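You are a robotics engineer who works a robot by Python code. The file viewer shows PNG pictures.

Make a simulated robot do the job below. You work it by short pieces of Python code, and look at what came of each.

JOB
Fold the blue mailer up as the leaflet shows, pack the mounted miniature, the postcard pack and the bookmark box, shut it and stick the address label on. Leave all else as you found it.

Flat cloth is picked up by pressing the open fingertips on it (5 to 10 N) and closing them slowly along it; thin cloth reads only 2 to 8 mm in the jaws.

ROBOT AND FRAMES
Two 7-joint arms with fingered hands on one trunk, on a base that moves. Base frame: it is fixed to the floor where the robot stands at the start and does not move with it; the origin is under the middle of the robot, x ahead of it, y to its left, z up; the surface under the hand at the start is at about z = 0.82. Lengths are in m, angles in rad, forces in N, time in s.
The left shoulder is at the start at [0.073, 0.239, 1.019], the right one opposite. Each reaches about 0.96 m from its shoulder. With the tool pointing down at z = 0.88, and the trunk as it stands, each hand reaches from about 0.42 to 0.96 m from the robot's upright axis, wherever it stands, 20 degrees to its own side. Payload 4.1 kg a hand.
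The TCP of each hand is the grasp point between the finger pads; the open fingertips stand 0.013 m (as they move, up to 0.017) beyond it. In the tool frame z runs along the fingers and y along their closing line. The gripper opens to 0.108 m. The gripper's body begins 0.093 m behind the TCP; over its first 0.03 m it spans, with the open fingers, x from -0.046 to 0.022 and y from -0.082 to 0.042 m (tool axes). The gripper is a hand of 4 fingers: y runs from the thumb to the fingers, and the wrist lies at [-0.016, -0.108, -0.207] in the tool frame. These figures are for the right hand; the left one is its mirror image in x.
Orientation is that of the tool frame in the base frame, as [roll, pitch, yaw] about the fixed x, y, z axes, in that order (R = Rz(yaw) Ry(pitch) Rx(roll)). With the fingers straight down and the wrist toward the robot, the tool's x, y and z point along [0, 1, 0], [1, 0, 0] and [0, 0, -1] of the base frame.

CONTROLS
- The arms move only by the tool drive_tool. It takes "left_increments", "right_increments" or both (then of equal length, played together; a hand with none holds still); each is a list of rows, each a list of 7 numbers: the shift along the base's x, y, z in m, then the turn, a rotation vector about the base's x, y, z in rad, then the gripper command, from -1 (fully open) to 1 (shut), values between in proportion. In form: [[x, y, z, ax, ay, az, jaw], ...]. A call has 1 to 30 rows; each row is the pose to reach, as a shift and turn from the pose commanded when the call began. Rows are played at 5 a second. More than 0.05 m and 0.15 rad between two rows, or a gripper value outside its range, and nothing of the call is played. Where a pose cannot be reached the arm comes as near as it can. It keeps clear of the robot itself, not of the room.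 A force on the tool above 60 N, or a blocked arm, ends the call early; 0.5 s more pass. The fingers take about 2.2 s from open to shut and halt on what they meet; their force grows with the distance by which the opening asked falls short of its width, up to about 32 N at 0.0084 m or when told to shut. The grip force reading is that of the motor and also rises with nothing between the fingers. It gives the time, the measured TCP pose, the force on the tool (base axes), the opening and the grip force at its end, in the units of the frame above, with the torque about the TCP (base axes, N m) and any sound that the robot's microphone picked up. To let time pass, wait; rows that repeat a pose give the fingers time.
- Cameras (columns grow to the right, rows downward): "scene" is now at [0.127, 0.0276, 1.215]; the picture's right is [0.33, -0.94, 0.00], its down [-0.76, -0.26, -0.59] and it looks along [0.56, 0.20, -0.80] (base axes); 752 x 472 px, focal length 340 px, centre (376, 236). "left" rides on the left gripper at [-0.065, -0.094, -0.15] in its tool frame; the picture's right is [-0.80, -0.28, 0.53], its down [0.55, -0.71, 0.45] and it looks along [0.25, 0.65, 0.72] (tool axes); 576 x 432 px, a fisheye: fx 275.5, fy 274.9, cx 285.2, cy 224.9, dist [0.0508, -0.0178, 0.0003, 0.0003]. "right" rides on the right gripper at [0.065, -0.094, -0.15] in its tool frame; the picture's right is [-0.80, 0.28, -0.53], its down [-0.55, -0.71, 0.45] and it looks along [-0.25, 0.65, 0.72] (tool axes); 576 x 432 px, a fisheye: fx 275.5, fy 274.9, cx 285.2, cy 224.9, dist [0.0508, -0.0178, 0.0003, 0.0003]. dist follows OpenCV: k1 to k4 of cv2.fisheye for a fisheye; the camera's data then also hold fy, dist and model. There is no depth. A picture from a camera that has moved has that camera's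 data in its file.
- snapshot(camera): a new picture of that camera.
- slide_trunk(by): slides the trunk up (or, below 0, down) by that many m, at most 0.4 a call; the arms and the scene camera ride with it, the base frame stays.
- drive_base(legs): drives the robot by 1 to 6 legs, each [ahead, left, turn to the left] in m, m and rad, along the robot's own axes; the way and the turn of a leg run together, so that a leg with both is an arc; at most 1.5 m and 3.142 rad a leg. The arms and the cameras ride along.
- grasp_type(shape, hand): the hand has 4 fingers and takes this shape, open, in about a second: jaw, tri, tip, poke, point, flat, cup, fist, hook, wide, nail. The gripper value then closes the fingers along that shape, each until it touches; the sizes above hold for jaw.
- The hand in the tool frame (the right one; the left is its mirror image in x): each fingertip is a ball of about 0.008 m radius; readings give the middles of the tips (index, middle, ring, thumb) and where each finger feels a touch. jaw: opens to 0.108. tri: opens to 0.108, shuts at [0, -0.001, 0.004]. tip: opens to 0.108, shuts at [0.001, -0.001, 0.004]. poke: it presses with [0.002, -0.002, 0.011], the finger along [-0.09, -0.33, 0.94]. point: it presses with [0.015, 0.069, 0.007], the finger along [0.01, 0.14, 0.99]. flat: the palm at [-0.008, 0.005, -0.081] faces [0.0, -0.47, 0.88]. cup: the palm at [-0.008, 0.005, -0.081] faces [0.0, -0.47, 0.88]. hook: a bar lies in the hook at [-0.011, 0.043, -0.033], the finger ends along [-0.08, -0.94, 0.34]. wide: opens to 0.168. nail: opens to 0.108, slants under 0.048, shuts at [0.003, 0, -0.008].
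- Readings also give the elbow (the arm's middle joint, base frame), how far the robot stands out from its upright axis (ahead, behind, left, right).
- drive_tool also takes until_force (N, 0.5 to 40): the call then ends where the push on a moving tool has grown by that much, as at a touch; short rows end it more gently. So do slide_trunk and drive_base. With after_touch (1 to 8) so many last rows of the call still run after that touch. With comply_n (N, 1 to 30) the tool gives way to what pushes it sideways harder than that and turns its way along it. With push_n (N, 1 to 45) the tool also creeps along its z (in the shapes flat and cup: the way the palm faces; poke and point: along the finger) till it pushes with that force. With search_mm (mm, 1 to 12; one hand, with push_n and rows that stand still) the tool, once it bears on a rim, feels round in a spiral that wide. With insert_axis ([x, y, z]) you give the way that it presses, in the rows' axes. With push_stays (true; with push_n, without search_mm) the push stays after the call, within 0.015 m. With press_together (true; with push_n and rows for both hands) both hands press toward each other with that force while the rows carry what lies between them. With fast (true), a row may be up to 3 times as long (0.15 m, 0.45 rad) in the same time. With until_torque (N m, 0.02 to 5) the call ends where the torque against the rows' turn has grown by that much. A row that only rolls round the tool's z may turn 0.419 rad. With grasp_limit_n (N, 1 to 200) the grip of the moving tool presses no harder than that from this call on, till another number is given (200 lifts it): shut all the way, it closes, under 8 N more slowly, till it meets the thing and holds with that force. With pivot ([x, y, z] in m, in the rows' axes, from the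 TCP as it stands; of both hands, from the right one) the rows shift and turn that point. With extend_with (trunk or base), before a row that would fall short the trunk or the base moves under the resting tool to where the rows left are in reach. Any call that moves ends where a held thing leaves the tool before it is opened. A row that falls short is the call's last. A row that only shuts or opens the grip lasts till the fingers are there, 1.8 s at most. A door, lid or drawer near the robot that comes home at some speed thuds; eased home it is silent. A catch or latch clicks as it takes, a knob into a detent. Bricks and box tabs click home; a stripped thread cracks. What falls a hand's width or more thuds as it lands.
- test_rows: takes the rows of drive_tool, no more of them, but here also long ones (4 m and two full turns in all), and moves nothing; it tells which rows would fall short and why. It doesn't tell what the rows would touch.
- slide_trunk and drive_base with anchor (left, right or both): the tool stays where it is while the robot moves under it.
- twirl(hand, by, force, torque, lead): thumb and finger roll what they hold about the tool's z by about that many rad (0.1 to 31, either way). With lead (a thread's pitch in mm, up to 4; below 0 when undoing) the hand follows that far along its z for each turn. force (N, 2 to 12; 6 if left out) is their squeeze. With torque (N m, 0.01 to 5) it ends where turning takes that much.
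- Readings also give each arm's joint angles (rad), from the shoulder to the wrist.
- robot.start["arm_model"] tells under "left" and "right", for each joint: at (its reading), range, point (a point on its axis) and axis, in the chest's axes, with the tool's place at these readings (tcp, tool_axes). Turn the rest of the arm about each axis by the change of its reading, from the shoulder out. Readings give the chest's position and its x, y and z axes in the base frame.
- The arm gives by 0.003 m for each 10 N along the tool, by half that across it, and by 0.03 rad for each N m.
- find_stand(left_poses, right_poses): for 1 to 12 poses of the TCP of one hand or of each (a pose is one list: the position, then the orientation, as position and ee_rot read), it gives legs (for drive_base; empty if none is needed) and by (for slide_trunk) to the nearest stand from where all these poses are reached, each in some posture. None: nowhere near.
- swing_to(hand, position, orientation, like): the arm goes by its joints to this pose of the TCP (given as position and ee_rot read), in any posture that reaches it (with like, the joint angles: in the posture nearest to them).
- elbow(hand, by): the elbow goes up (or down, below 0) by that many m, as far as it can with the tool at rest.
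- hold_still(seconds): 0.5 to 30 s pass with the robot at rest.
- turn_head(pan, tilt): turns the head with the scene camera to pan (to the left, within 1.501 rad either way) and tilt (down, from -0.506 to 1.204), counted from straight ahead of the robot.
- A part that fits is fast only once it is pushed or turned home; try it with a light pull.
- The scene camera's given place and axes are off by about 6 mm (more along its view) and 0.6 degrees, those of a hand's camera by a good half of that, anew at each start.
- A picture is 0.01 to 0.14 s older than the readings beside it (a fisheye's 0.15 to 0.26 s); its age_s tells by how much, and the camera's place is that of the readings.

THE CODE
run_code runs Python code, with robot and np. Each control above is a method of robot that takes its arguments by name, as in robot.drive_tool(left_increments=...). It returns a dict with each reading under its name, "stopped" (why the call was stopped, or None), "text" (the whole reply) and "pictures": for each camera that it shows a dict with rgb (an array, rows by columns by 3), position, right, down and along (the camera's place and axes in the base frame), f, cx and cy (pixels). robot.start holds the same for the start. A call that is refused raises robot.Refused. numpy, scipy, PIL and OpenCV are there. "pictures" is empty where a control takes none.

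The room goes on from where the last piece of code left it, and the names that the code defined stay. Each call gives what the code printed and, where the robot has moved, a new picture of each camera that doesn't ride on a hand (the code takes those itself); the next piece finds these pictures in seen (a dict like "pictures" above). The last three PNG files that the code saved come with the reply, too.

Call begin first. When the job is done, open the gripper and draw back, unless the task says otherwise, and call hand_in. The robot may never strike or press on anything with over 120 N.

Request:
begin()

```text
The code runs in /workdir/runs/start0.
t: 0.0
left_position: [0.4577, 0.4961, 1.052]
left_ee_rot: [-3.141, 0.0, 1.571]
left_force: [0.4, 0.0, -0.6]
left_torque: [0.0, 0.03, 0.02]
left_finger_gap: 0.1076
left_finger_force: 0.0
left_shape: jaw
left_fingertips: [[-0.0092, 0.0605, 0.0039], [0.0105, 0.0619, 0.0044], [0.0287, 0.0616, -0.0001], [0.0071, -0.0611, 0.0014]]
left_joint angles: [0.152, 1.541, 0.632, 2.164, 1.6, -1.705, 0.616]
left_elbow: [0.1163, 0.6204, 1.0283]
right_position: [0.5619, 0.0058, 1.0548]
right_ee_rot: [-3.14, 0.001, 1.57]
right_force: [0.0, 0.7, -0.1]
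right_torque: [-0.02, -0.01, -0.01]
right_finger_gap: 0.1079
right_finger_force: 0.1
right_shape: jaw
right_fingertips: [[0.0086, 0.0614, 0.0049], [-0.0097, 0.0619, 0.0037], [-0.0283, 0.0624, -0.0002], [-0.0072, -0.0609, 0.0017]]
right_joint angles: [1.868, 0.768, -1.082, 1.688, -1.77, 1.693, -1.847]
right_elbow: [0.4239, -0.337, 1.2002]
trunk travel left (down, up): [-0.525, 0.415]
robot x, y, heading: [-0.0003, -0.0034, 0.003]
stands out: [0.644, 0.289, 0.696, 0.404]
chest position: [0.0037, 0.0019, 1.0191]
chest axes: [[1.0, 0.0, -0.0033], [0.0, 1.0, -0.0018], [0.0033, 0.0018, 1.0]]
head pan, tilt: [0.335, 0.93]
at 0 s; pictures: scene
```

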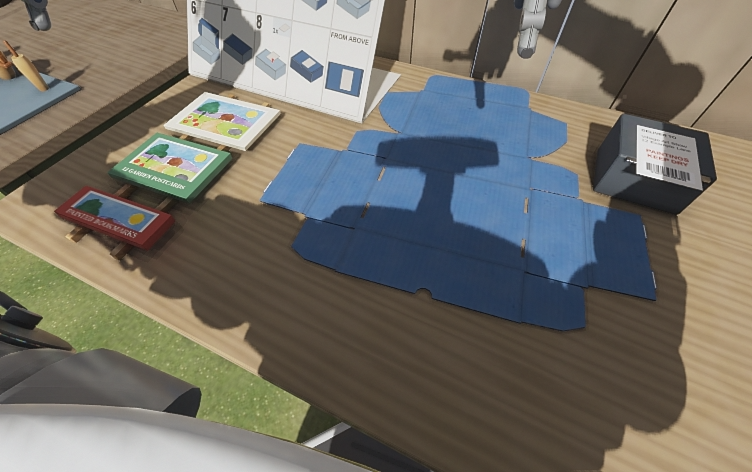

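```python
from PIL import Image
import cv2, json, time
def save(p,name,scale=1):
    im=Image.fromarray(p['rgb'] if isinstance(p,dict) else p)
    if scale!=1: im=im.resize((int(im.width*scale),int(im.height*scale)),Image.LANCZOS)
    im.save(name)
print(robot.start.keys())
print(robot.start['arm_model'])
r=robot.snapshot(camera='left'); print({k:v for k,v in r['pictures']['left'].items() if k!='rgb'})
save(r['pictures']['left'],'l.png',2)
r=robot.snapshot(camera='right'); save(r['pictures']['right'],'r.png',2)
r=robot.turn_head(pan=0.45,tilt=0.45)
r=robot.snapshot(camera='scene'); save(r['pictures']['scene'],'s.png',2)
print(r['text'])
```

```text
dict_keys(['stopped', 'text', 't', 'left_position', 'left_ee_rot', 'left_force', 'left_torque', 'left_finger_gap', 'left_finger_force', 'left_shape', 'left_fingertips', 'left_joint angles', 'left_elbow', 'right_position', 'right_ee_rot', 'right_force', 'right_torque', 'right_finger_gap', 'right_finger_force', 'right_shape', 'right_fingertips', 'right_joint angles', 'right_elbow', 'trunk travel left (down, up)', 'robot x, y, heading', 'stands out', 'chest position', 'chest axes', 'head pan, tilt', 'pictures', 'arm_model'])
{'left': {'at': [0.15149, 1.54078, 0.63163, 2.16508, 1.59994, -1.70571, 0.6154], 'range': [[-1.15192, 2.96706], [-0.40143, 2.56563], [-2.56563, 2.56563], [0.03491, 2.51327], [-2.86234, 2.86234], [-2.00713, 2.00713], [-3.00197, 3.00197]], 'point': [[0.0666, 0.1638, 0.0008], [0.0699, 0.2373, 0.0012], [0.0756, 0.352, -0.0016], [0.1111, 0.6191, 0.014], [0.1843, 0.5843, 0.0887], [0.3404, 0.5086, 0.2455], [0.3737, 0.5088, 0.2017]], 'axis': [[0.001, -0.9548, -0.2973], [0.9881, -0.0448, 0.1473], [-0.049, -0.9985, 0.0245], [0.7012, -0.0518, -0.7111], [-0.5619, 0.5737, -0.5959], [-0.459, -0.8156, -0.3523], [-0.6063, -0.0023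, 0.7953]], 'slides': [False, False, False, False, False, False, False], 'tcp': [0.4498, 0.493, 0.0391], 'tool_axes': [[-0.0001, 1.0, 0.0028], [1.0, 0.0001, 0.0056], [0.0056, 0.0028, -1.0]]}, 'right': {'at': [1.86785, 0.76794, -1.08228, 1.68756, -1.77046, 1.6921, -1.84691], 'range': [[-1.15192, 2.96706], [-0.40143, 2.56563], [-2.56563, 2.56563], [0.03491, 2.51327], [-2.86234, 2.86234], [-2.00713, 2.00713], [-3.00197, 3.00197]], 'point': [[0.0666, -0.1675, 0.0002], [0.0874, -0.2328, 0.027], [0.1852, -0.2736, 0.0712], [0.4213, -0.3396, 0.1842], [0.4638, -0.2465, 0.2251], [0.4457, -0.0144, 0.2462], [0.4791, -0.0142, 0.2024]], 'axis': [[-0.001, -0.9559, 0.2938], [0.2956, -0.2809, -0.9131], [0.8522, -0.3545, 0.385], [-0.4637, -0.1706, 0.8694], [0.1416, 0.9544, 0.2628], [-0.7653, 0.2739, -0.5825], [0.6062, 0.0022, -0.7953]], 'slides': [False, False, False, False, False, False, False], 'tcp': [0.5551, 0.0024, 0.0398], 'tool_axes': [[-0.0003, 1.0, 0.0025], [1.0, 0.0003, 0.0055], [0.0055, 0.0025, -1.0]]}}
{'position': array([0.3628, 0.432 , 1.2041]), 'right': array([-0.2827, -0.7995, -0.53  ]), 'down': array([-0.7067,  0.5472, -0.4485]), 'along': array([ 0.6486,  0.2478, -0.7197]), 'f': 275.5, 'cx': 285.2, 'cy': 224.9, 'fy': 274.9, 'dist': array([ 0.0508, -0.0178,  0.0003,  0.0003]), 'model': 'fisheye', 'age_s': 0.166}
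taken
at 1 s; pictures: scene, l.png, r.png, s.png
```

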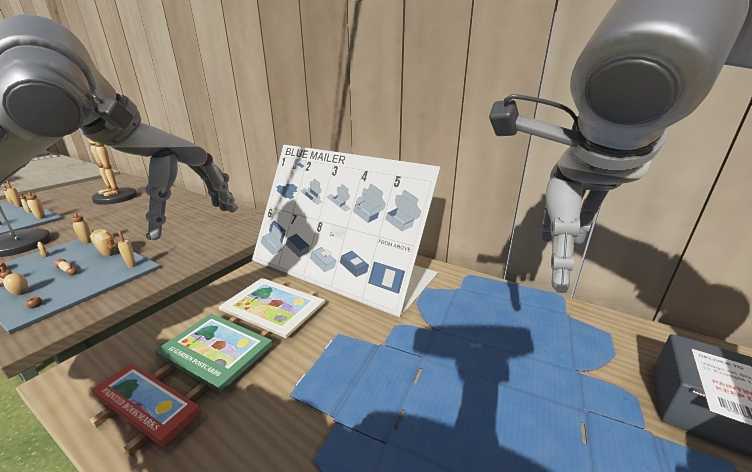

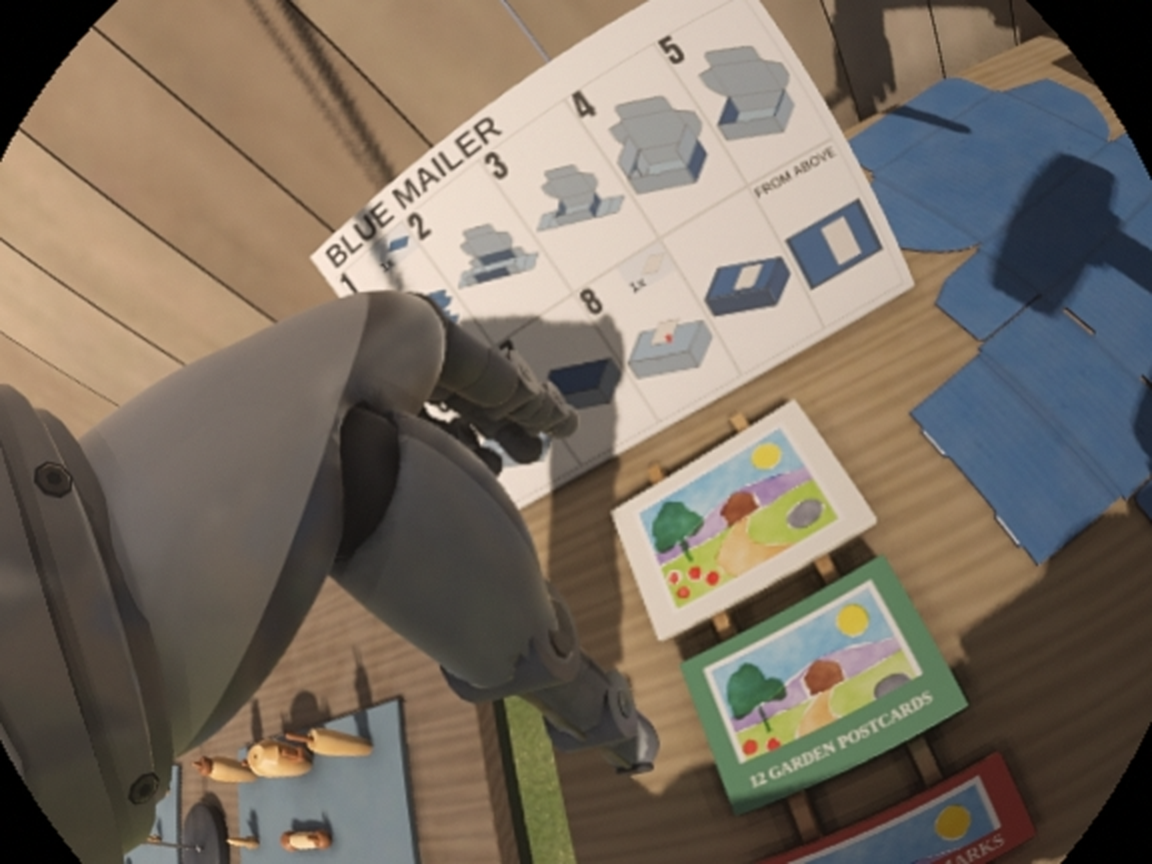

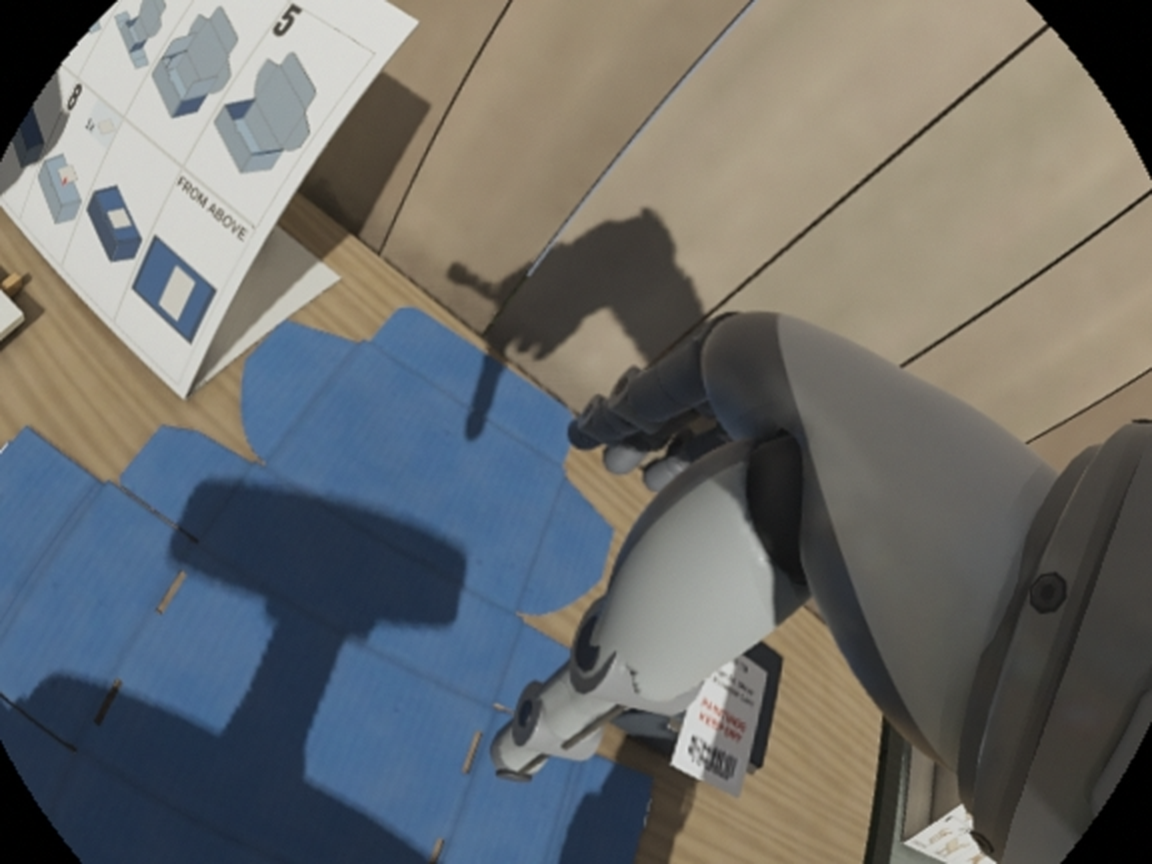

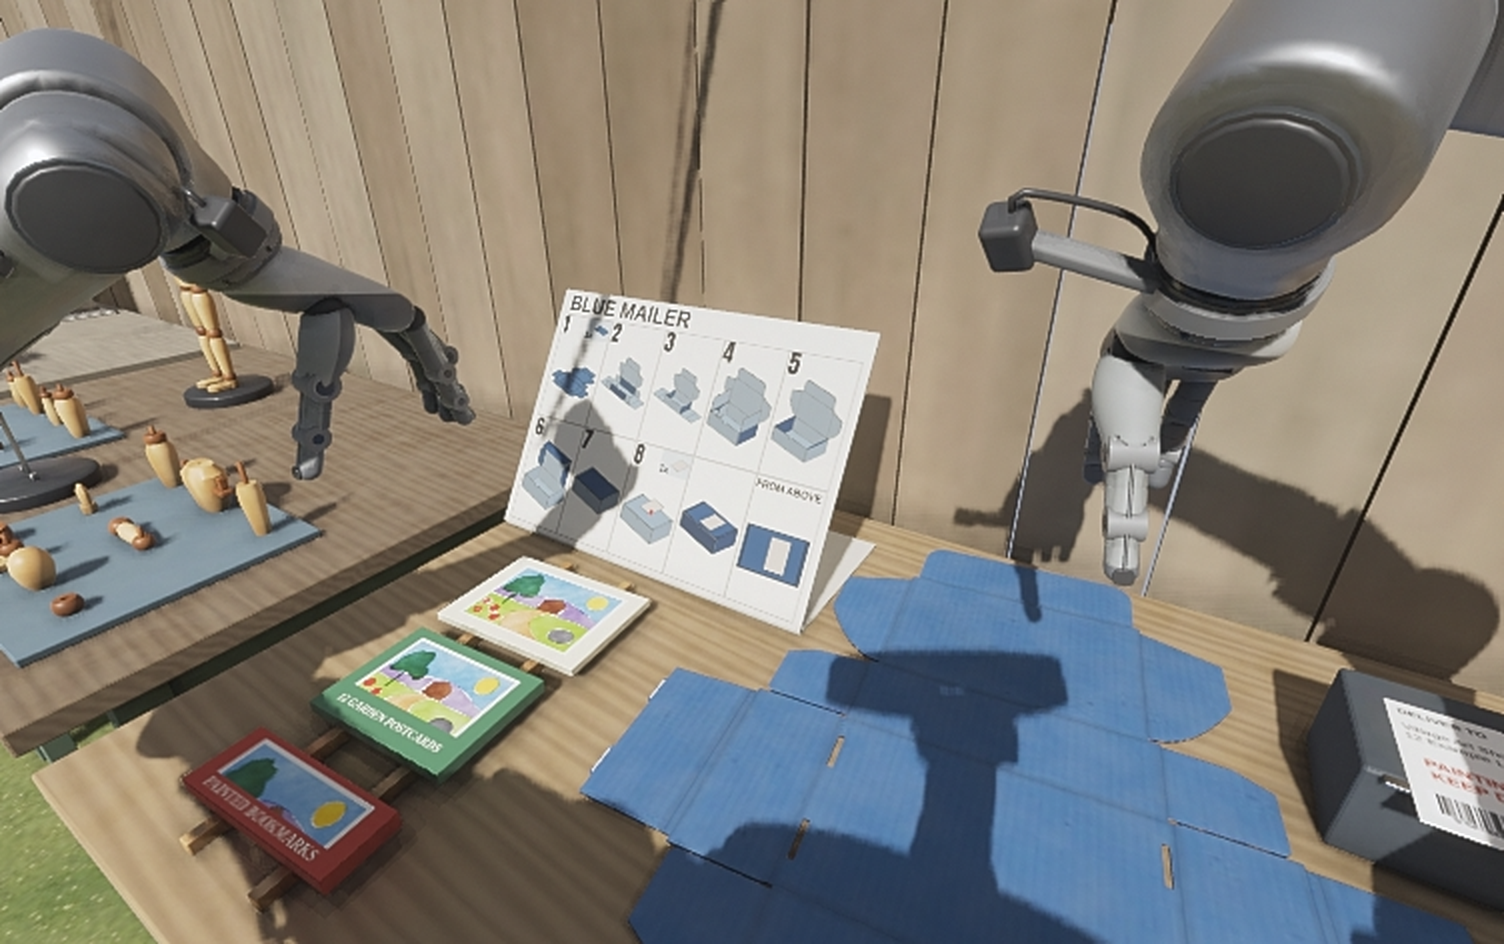

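```python
from scipy.spatial.transform import Rotation as Rot
np.set_printoptions(precision=4,suppress=True,linewidth=160)
def ray(p,u,v):
    if p.get('model')=='fisheye':
        K=np.array([[p['f'],0,p['cx']],[0,p['fy'],p['cy']],[0,0,1.]])
        xd=(u-p['cx'])/p['f']; yd=(v-p['cy'])/p['fy']; td=np.hypot(xd,yd); k=p['dist']; th=td
        for _ in range(20):
            f=th*(1+k[0]*th**2+k[1]*th**4+k[2]*th**6+k[3]*th**8)-td
            df=1+3*k[0]*th**2+5*k[1]*th**4+7*k[2]*th**6+9*k[3]*th**8
            th-=f/df
        s=np.sin(th)/max(td,1e-9)
        d=np.array(p['right'])*xd*s+np.array(p['down'])*yd*s+np.array(p['along'])*np.cos(th)
    else:
        d=np.array(p['right'])*(u-p['cx'])/p['f']+np.array(p['down'])*(v-p['cy'])/p['f']+np.array(p['along'])
    return np.array(p['position'],float),d/np.linalg.norm(d)
def bp(p,u,v,z=0.82):
    o,d=ray(p,u,v); return o+d*(z-o[2])/d[2]
def proj(p,X):
    X=np.atleast_2d(np.array(X,float))-np.array(p['position'])
    x=X@np.array(p['right']);y=X@np.array(p['down']);z=X@np.array(p['along'])
    if p.get('model')=='fisheye':
        r=np.hypot(x,y); th=np.arctan2(r,z); k=p['dist']
        td=th*(1+k[0]*th**2+k[1]*th**4+k[2]*th**6+k[3]*th**8)
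        s=td/np.maximum(r,1e-9)
        return np.stack([p['cx']+p['f']*x*s,p['cy']+p['fy']*y*s],-1)
    return np.stack([p['cx']+p['f']*x/z,p['cy']+p['f']*y/z],-1)
def tri(obs):
    A=np.zeros((3,3));b=np.zeros(3)
    for p,u,v in obs:
        o,d=ray(p,u,v); M=np.eye(3)-np.outer(d,d); A+=M;b+=M@o
    X=np.linalg.solve(A,b)
    return X,[np.round(proj(p,X)[0]-[u,v],1) for p,u,v in obs]
def rectify(p,origin,ex,ey,w,h,res):
    # image with columns along ex, rows along ey
    nu=int(w/res);nv=int(h/res)
    uu,vv=np.meshgrid(np.arange(nu)*res,np.arange(nv)*res)
    P=np.array(origin)+uu[...,None]*np.array(ex)+vv[...,None]*np.array(ey)
    q=proj(p,P.reshape(-1,3)).reshape(nv,nu,2).astype(np.float32)
    return cv2.remap(p['rgb'],q[...,0],q[...,1],cv2.INTER_CUBIC)
def topview(p,x0,x1,y0,y1,z=0.82,res=0.0006,grid=0.05):
    im=rectify(p,[x1,y1,z],[0,-1,0],[-1,0,0],y1-y0,x1-x0,res).copy()
    if grid:
        for x in np.arange(np.ceil(x0/grid)*grid,x1,grid):
            v=int(round((x1-x)/res)); 
            cv2.putText(im,'%.2f'%x,(2,v-2),0,0.4,(255,255,0),1)
            for y in np.arange(np.ceil(y0/grid)*grid,y1,grid):
                u=int(round((y1-y)/res)); cv2.drawMarker(im,(u,v),(255,255,0),cv2.MARKER_CROSS,7,1)
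        for y in np.arange(np.ceil(y0/grid)*grid,y1,grid):
            u=int(round((y1-y)/res)); cv2.putText(im,'%.2f'%y,(u-14,12),0,0.4,(255,255,0),1)
    return im
def snap(c): return robot.snapshot(camera=c)['pictures'][c]
s0=robot.start['pictures']['scene']; s1=snap('scene')
print({k:v for k,v in s0.items() if k!='rgb'})
for n,(u,v) in dict(bl=(253,261),br=(400,316)).items(): print(n,bp(s1,u,v))
save(topview(s0,0.15,0.85,-0.35,0.62,res=0.0008),'top.png')
```

```text
{'position': array([0.127 , 0.0276, 1.215 ]), 'right': array([ 0.3289, -0.9444,  0.0006]), 'down': array([-0.7591, -0.2648, -0.5947]), 'along': array([ 0.5618,  0.1951, -0.804 ]), 'f': 340.3, 'cx': 376.0, 'cy': 236.0, 'age_s': 0.092}
bl [0.6829 0.6555 0.82  ]
br [0.6458 0.2357 0.82  ]
at 1 s; pictures: top.png
```

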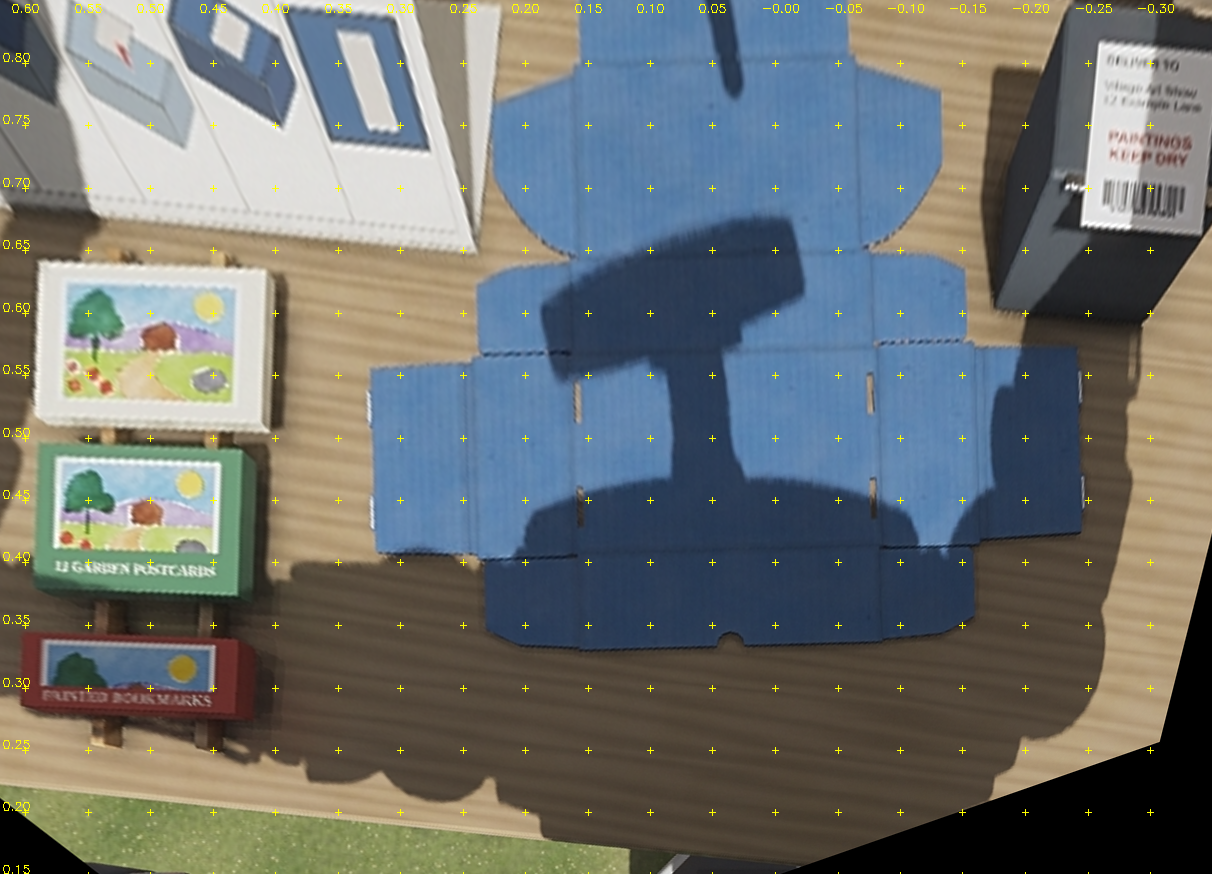

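```python
ST={'last':robot.start}
CMD={}
def Rm(e): return Rot.from_euler('xyz',e).as_matrix()
def Eu(R): return Rot.from_matrix(R).as_euler('xyz')
def rv(v): return Rot.from_rotvec(v).as_matrix()
def Rx(d): return rv([np.radians(d),0,0])
def Ry(d): return rv([0,np.radians(d),0])
def Rz(d): return rv([0,0,np.radians(d)])
R0=np.array([[0,1,0],[1,0,0],[0,0,-1.]])
JAW={'left':-1.,'right':-1.}
def meas(h,r=None):
    r=r or ST['last']; return np.array(r[h+'_position'],float),Rm(r[h+'_ee_rot'])
def sync(h,r=None): CMD[h]=meas(h,r)
sync('left');sync('right')
def upd(r):
    if 'left_position' in r: ST['last']=r
    return r
def rep(r=None,hs=('left','right')):
    r=r or ST['last']
    for h in hs:
        print(h[0].upper(),'p',np.array(r[h+'_position']),'F',r[h+'_force'],'T',r[h+'_torque'],'gap',r[h+'_finger_gap'],'gf',r[h+'_finger_force'],'err',np.round((np.array(r[h+'_position'])-CMD[h][0])*1000,1))
    ex=[l for l in r['text'].split('\n') if not any(l.startswith(k) for k in ['t:','left_p','left_e','left_fo','left_tor','left_fi','left_s','left_j','right_p','right_e','right_fo','right_tor','right_fi','right_s','right_j','trunk tr','robot x','stands','chest','head p'])]
    if r['stopped']: print('STOPPED',r['stopped'])
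    if ex: print('  ',' | '.join(ex))
def slerp(Ra,Rb,t): return rv(Rot.from_matrix(Rb@Ra.T).as_rotvec()*t)@Ra
def nsteps(a,b,step,astep):
    return max(1,int(np.ceil(max(np.linalg.norm(b[0]-a[0])/step,np.linalg.norm(Rot.from_matrix(b[1]@a[1].T).as_rotvec())/astep)-1e-6)))
def mkrows(h,poses):
    p0,Q0=CMD[h]
    return [list(map(float,list(p-p0)+list(Rot.from_matrix(Q@Q0.T).as_rotvec())+[j])) for p,Q,j in poses]
def play(paths,quiet=False,**kw):
    # paths: hand-> list of (p,R,jaw), equal length
    n=len(next(iter(paths.values()))); r=None
    for i in range(0,n,30):
        args={h+'_increments':mkrows(h,P[i:i+30]) for h,P in paths.items()}
        r=upd(robot.drive_tool(**args,**kw))
        for h,P in paths.items():
            p,Q,j=P[i:i+30][-1]; JAW[h]=j
            pm,Qm=meas(h,r)
            if r['stopped'] or any(k in kw for k in('push_n','comply_n')) or np.linalg.norm(pm-p)>0.012: sync(h,r)
            else: CMD[h]=(p.copy(),Q.copy())
        if r['stopped']: break
    if not quiet or r['stopped']: rep(r,list(paths))
    return r
def path(h,wps,step=0.03,astep=0.12,start=None):
    cur=start or (CMD[h][0],CMD[h][1],JAW[h]); out=[]
    for w in wps:
        p=np.array(w[0],float) if w[0] is not None else cur[0]
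        Q=w[1] if len(w)>1 and w[1] is not None else cur[1]
        j=w[2] if len(w)>2 and w[2] is not None else cur[2]
        n=nsteps(cur,(p,Q),step,astep)
        for k in range(1,n+1):
            t=k/n; out.append((cur[0]+(p-cur[0])*t,slerp(cur[1],Q,t),cur[2]+(j-cur[2])*t))
        cur=(p,Q,j)
    return out
def move(h,p=None,R=None,jaw=None,step=0.03,astep=0.12,hold=0,quiet=False,**kw):
    P=path(h,[(p,R,jaw)],step,astep); P+= [P[-1]]*hold
    return play({h:P},quiet=quiet,**kw)
def rel(h,d,**kw): return move(h,CMD[h][0]+np.array(d,float),**kw)
def test(h,p,R):
    r=robot.test_rows(**{h+'_increments':mkrows(h,[(np.array(p,float),R,JAW[h])])}); return r['text']
def shape(h,s):
    r=upd(robot.grasp_type(shape=s,hand=h)); JAW[h]=-1.; return r
def tips(h,r=None):
    r=r or ST['last']; p,Q=meas(h,r); return p+np.array(r[h+'_fingertips'])@Q.T
print(test('left',[0.56,0.46,1.0],R0))
r=move('left',[0.56,0.46,1.0],R0)
print(r['text'])
l1=snap('left'); save(l1,'l.png',2)
```

```text
every row is in reach
left fingertips at the last pose, as now bent (base frame): [[0.619, 0.451, 0.997], [0.62, 0.47, 0.997], [0.62, 0.488, 1.001], [0.497, 0.467, 0.999]]
L p [0.5565 0.4597 1.0031] F [0.2, 0.1, -0.2] T [0.02, -0.01, -0.01] gap 0.1078 gf 0.1 err [-3.5 -0.3  3.1]
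   left joints allow a turn about the tool's z of: [2.094, -2.618]
t: 3.4
left_position: [0.5565, 0.4597, 1.0031]
left_ee_rot: [-3.141, 0.002, 1.571]
left_force: [0.2, 0.1, -0.2]
left_torque: [0.02, -0.01, -0.01]
left_finger_gap: 0.1078
left_finger_force: 0.1
left_shape: jaw
left_fingertips: [[-0.0092, 0.0605, 0.0039], [0.0105, 0.0619, 0.0044], [0.0287, 0.0616, -0.0001], [0.0071, -0.0611, 0.0014]]
left_joint angles: [0.595, 1.637, -0.136, 2.098, 1.47, -1.389, 0.703]
left_elbow: [0.1576, 0.6094, 1.0727]
right_position: [0.5616, 0.006, 1.055]
right_ee_rot: [-3.14, 0.001, 1.57]
right_force: [-0.8, -0.4, -0.3]
right_torque: [-0.03, 0.03, 0.02]
right_finger_gap: 0.1079
right_finger_force: 0.1
right_shape: jaw
right_fingertips: [[0.0086, 0.0614, 0.0049], [-0.0097, 0.0619, 0.0037], [-0.0283, 0.0624, -0.0002], [-0.0072, -0.0609, 0.0017]]
right_joint angles: [1.869, 0.766, -1.082, 1.688, -1.77, 1.695, -1.847]
right_elbow: [0.4255, -0.3381, 1.2029]
left joints allow a turn about the tool's z of: [2.094, -2.618]
trunk travel left (down, up): [-0.525, 0.415]
robot x, y, heading: [-0.0003, -0.0034, 0.003]
stands out: [0.644, 0.289, 0.685, 0.403]
chest position: [0.0039, 0.0018, 1.0191]
chest axes: [[1.0, -0.0001, -0.0035], [0.0001, 1.0, -0.0017], [0.0035, 0.0017, 1.0]]
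head pan, tilt: [0.45, 0.449]
at 3 s; pictures: scene, l.png
```

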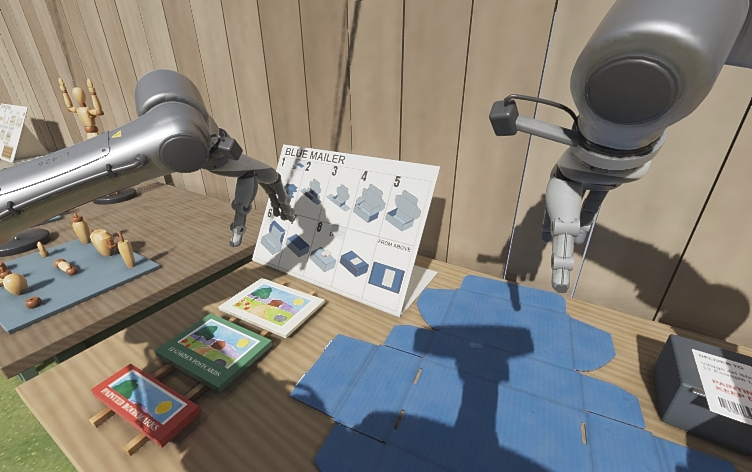

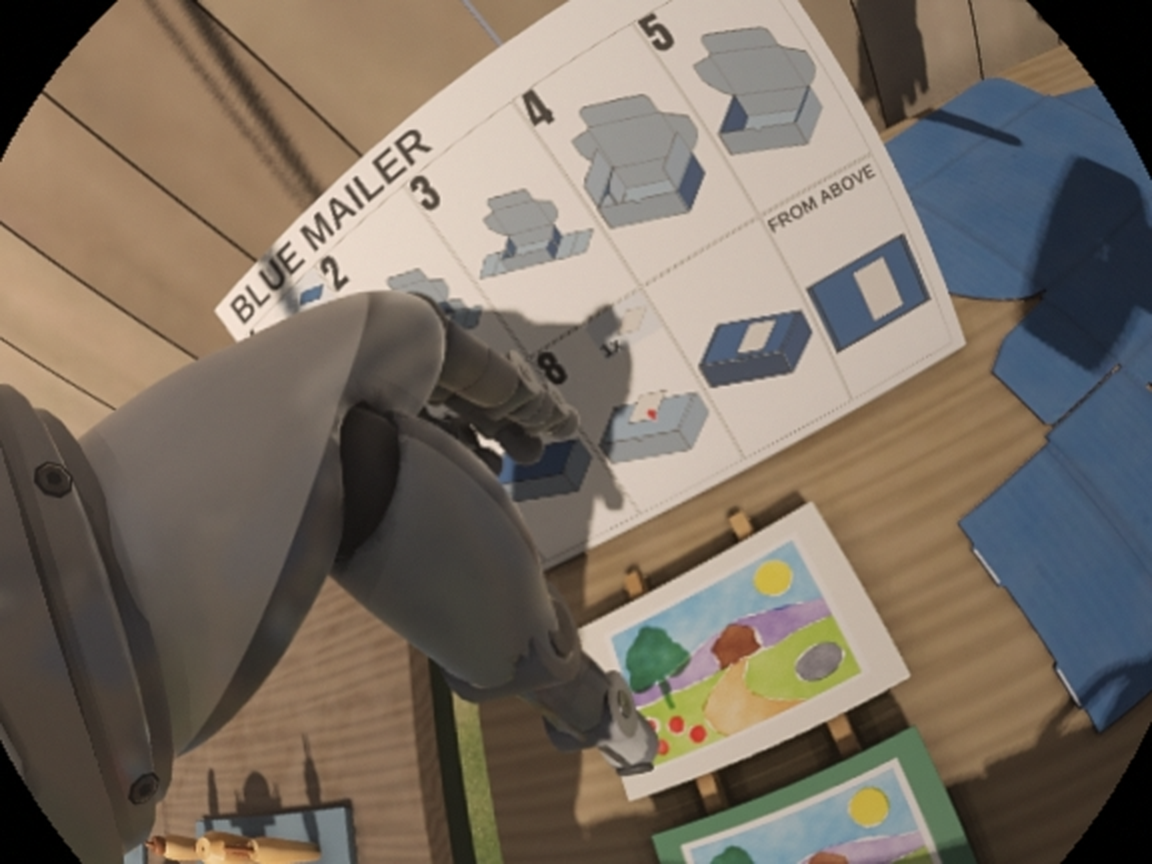

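```python
TL,e=tri([(s1,284,145),(l1,108,154)]);print(TL,e)
BR,e=tri([(s1,400,316),(l1,482,172)]);print(BR,e)
BL=bp(s1,253,261); BR0=bp(s1,400,316)
ex=(BR0-BL);W=np.linalg.norm(ex);ex/=W
ey=BL-TL; ey-=ex*(ey@ex);H=np.linalg.norm(ey); ey/=H; print(W,H,ex,ey)
r=move('left',[0.60,0.62,0.95],R0)
l2=snap('left'); save(l2,'l.png',2)
save(rectify(l2,BL-ey*H,ex,ey,W,H,0.0003),'leaf.png')
```

```text
[0.7954 0.6073 1.0955] [array([0.1, 0.2]), array([-0.3, -0.1])]
[0.6308 0.2294 0.834 ] [array([ 0.3, -0.3]), array([0.1, 0.7])]
0.42139001048193364 0.29905732466547325 [-0.0881 -0.9961  0.    ] [-0.3872  0.0343 -0.9214]
L p [0.5975 0.6181 0.9506] F [-0.2, 0.4, 0.2] T [0.01, 0.02, -0.01] gap 0.1078 gf 0.0 err [-2.5 -1.9  0.6]
   left joints allow a turn about the tool's z of: [1.396, -2.967]
at 5 s; pictures: scene, l.png, leaf.png
```

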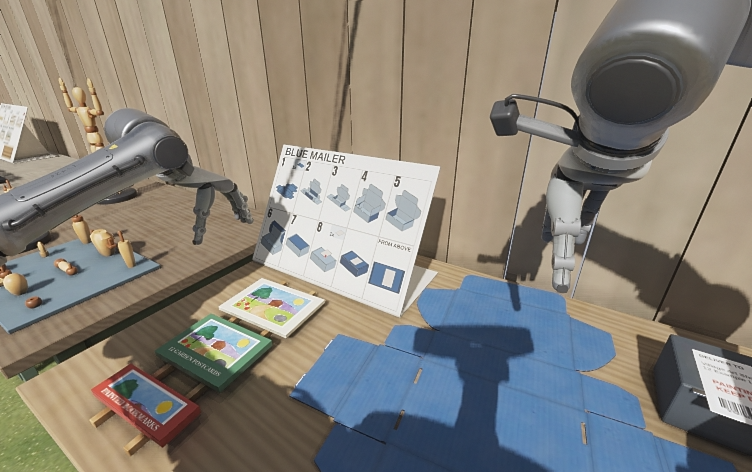

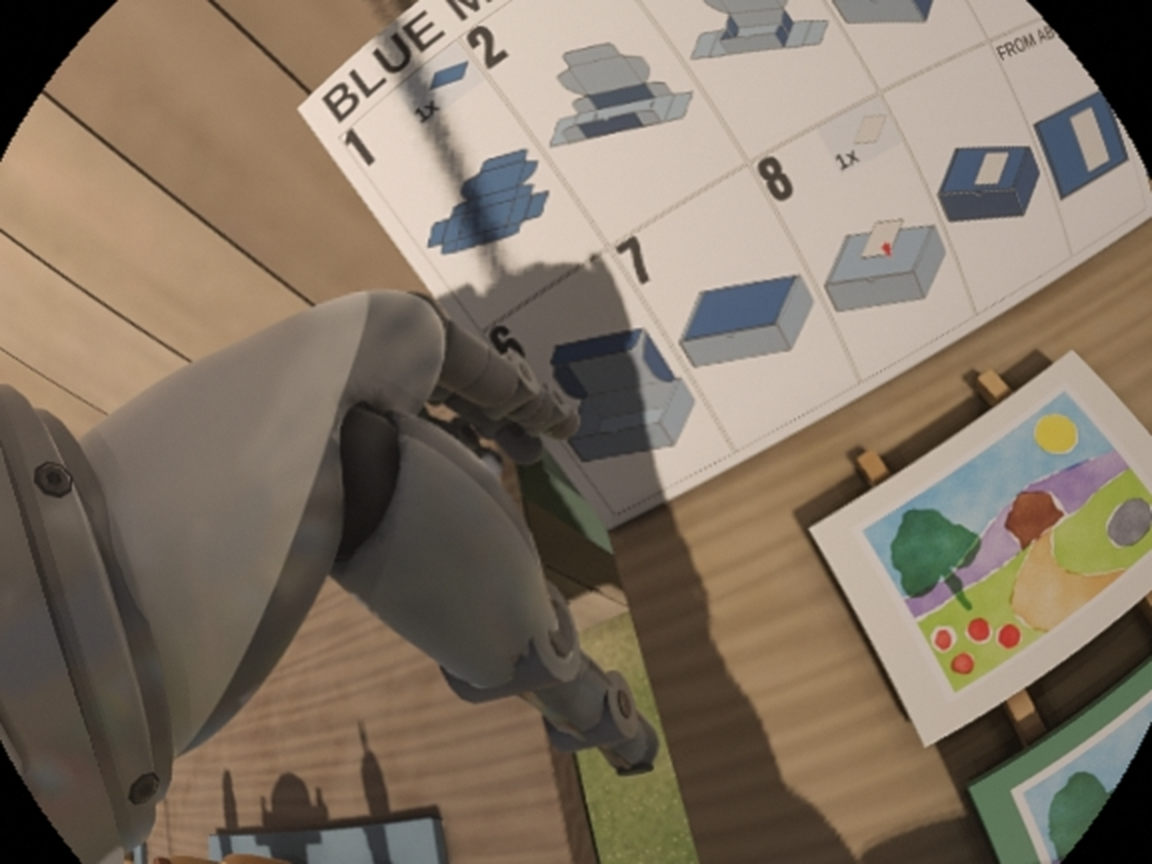

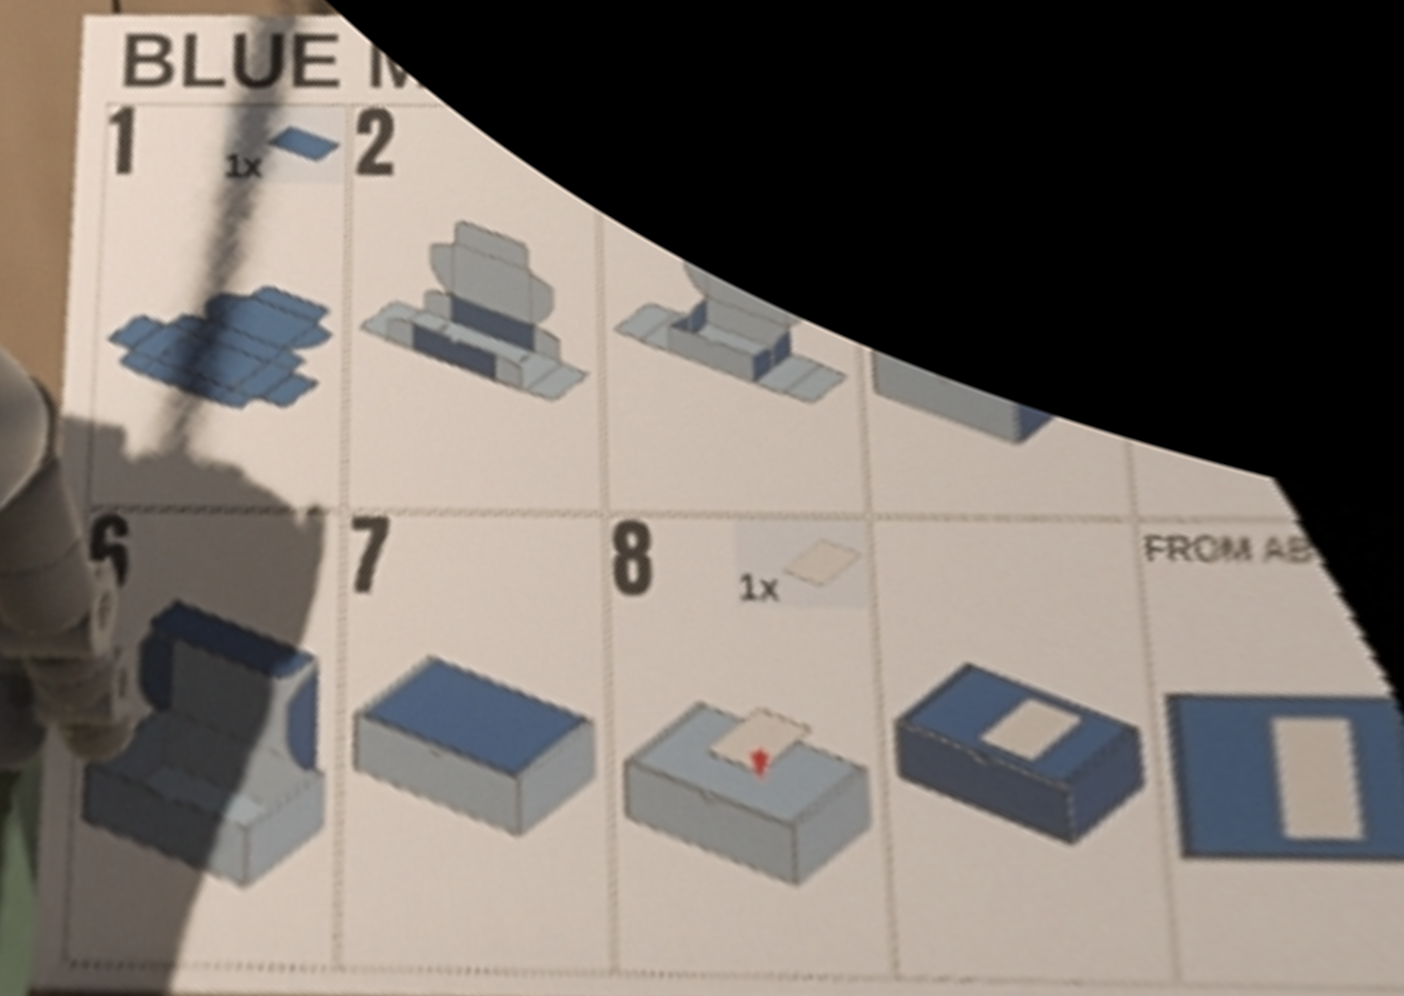

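```python
r=move('left',[0.60,0.50,1.03],R0)
l3=snap('left')
r=move('left',[0.585,0.41,0.99],R0)
l4=snap('left')
save(rectify(l3,BL-ey*H-ex*0.0,ex,ey,W+0.02,H*0.55,0.0003),'leaf.png')
save(rectify(l4,BL-ey*H+ex*0.2,ex,ey,W-0.16,H+0.02,0.0003),'leaf2.png')
```

```text
L p [0.5978 0.503  1.0304] F [0.0, -0.2, 0.1] T [0.0, 0.02, 0.01] gap 0.1078 gf 0.0 err [-2.2  3.   0.4]
   left joints allow a turn about the tool's z of: [1.571, -2.793]
L p [0.583  0.4107 0.9897] F [0.0, -0.3, 0.3] T [0.01, -0.01, 0.02] gap 0.1078 gf 0.0 err [-2.   0.7 -0.3]
   left joints allow a turn about the tool's z of: [3.491, -2.618]
at 8 s; pictures: scene, leaf.png, leaf2.png
```

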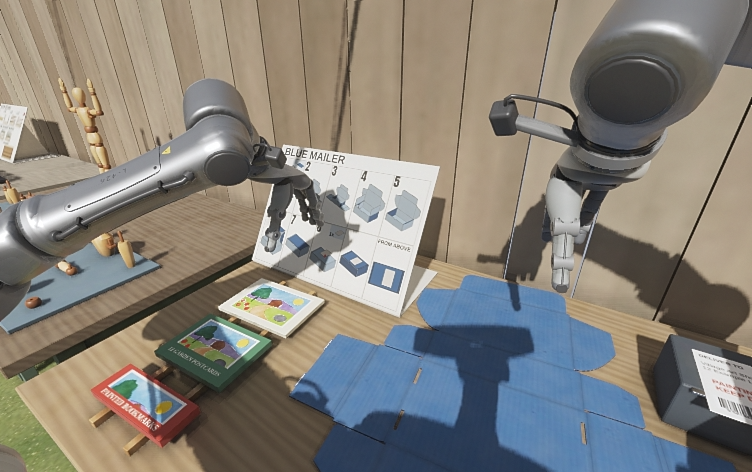

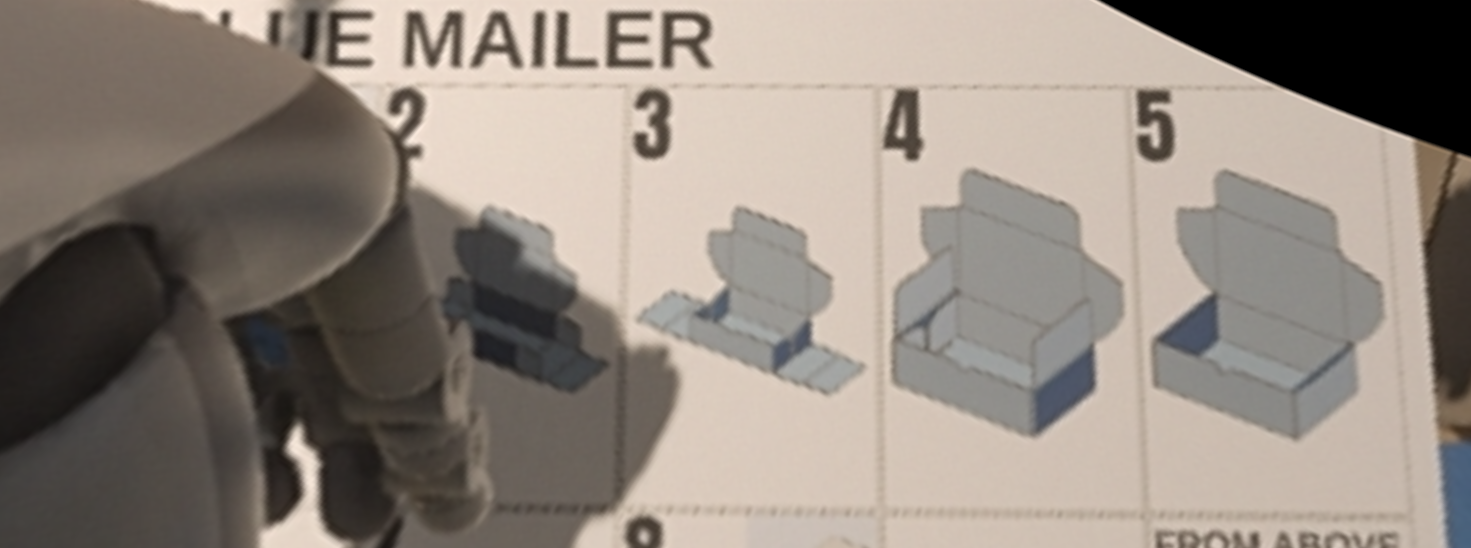

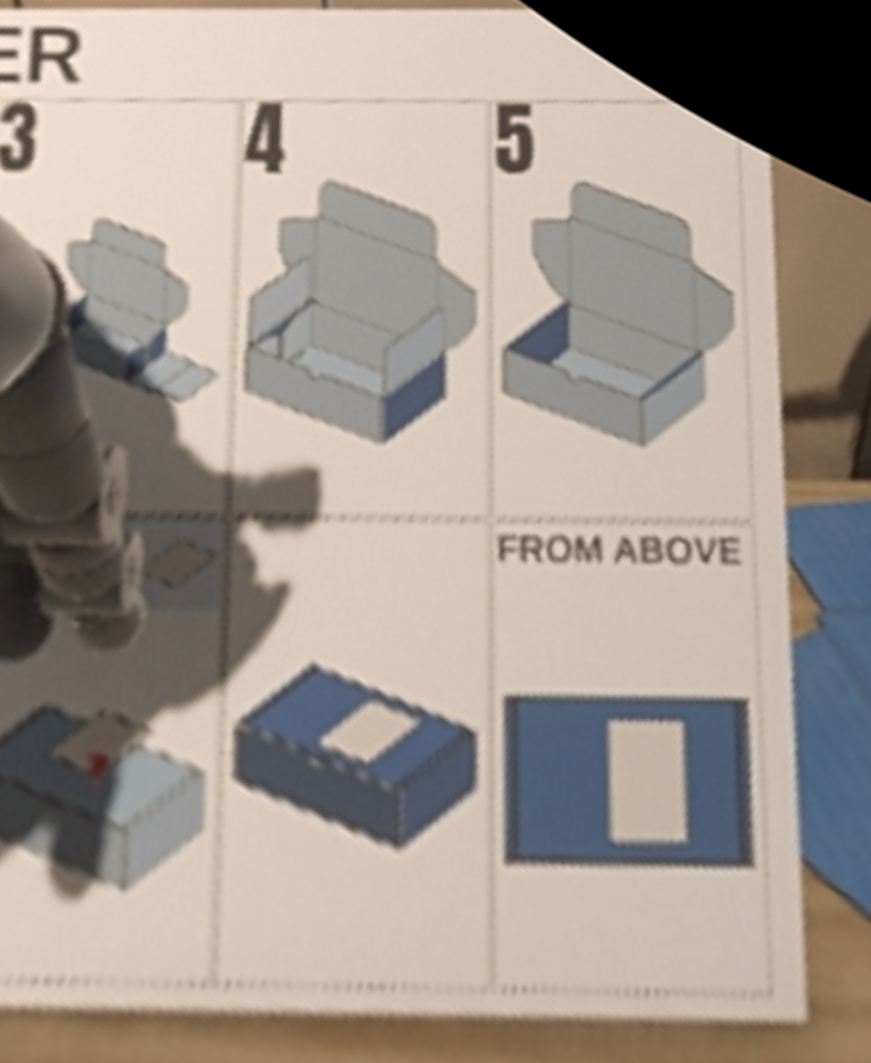

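```python
upd(robot.turn_head(pan=0.05,tilt=0.95))
play({'left':path('left',[([0.40,0.36,1.0],R0),([0.36,0.33,0.90],R0)])})
l5=snap('left'); save(l5,'l.png',2)
print(test('right',[0.36,-0.24,0.90],R0))
move('right',[0.40,-0.22,1.05],R0)
move('right',[0.36,-0.24,0.90],R0)
r5=snap('right'); save(r5,'r.png',2)
s5=snap('scene'); save(s5,'s.png',2)
```

```text
L p [0.4279 0.371  0.9988] F [0.8, 0.1, -0.4] T [-0.01, 0.01, -0.03] gap 0.1078 gf 0.1 err [0. 0. 0.]
   left hand out of reach, approached as far as the arm can: row 6 (row 6: joint 4 at its end (1 is at the shoulder); short by 0.005 m and 0.0 rad) | left joints allow a turn about the tool's z of: [3.84, 0.0]
right hand would fall short: row 1 (row 1: joint 4 at its end (1 is at the shoulder); short by 0.063 m and 0.0 rad; the last pose is in reach with the trunk moved by -0.05 m; with extend_with the robot looks for a place from which the rows are in reach)
right fingertips at the last pose, as now bent (base frame): [[0.42, -0.232, 0.896], [0.421, -0.251, 0.896], [0.421, -0.269, 0.9], [0.298, -0.248, 0.898]]
R p [ 0.4004 -0.2204  1.0503] F [-0.1, 0.0, -0.2] T [-0.02, 0.03, -0.03] gap 0.1079 gf 0.0 err [ 0.4 -0.4  0.3]
   right joints allow a turn about the tool's z of: [5.411, -0.873]
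R p [ 0.3746 -0.2326  0.9539] F [0.9, -0.2, -0.2] T [-0.01, 0.01, -0.01] gap 0.1079 gf 0.1 err [0. 0. 0.]
   right hand out of reach, approached as far as the arm can: row 5 (row 5: joint 4, 6 at its end (1 is at the shoulder); short by 0.029 m and 0.0 rad) | right joints allow a turn about the tool's z of: [0.0, -1.047]
at 16 s; pictures: scene, l.png, r.png, s.png
```

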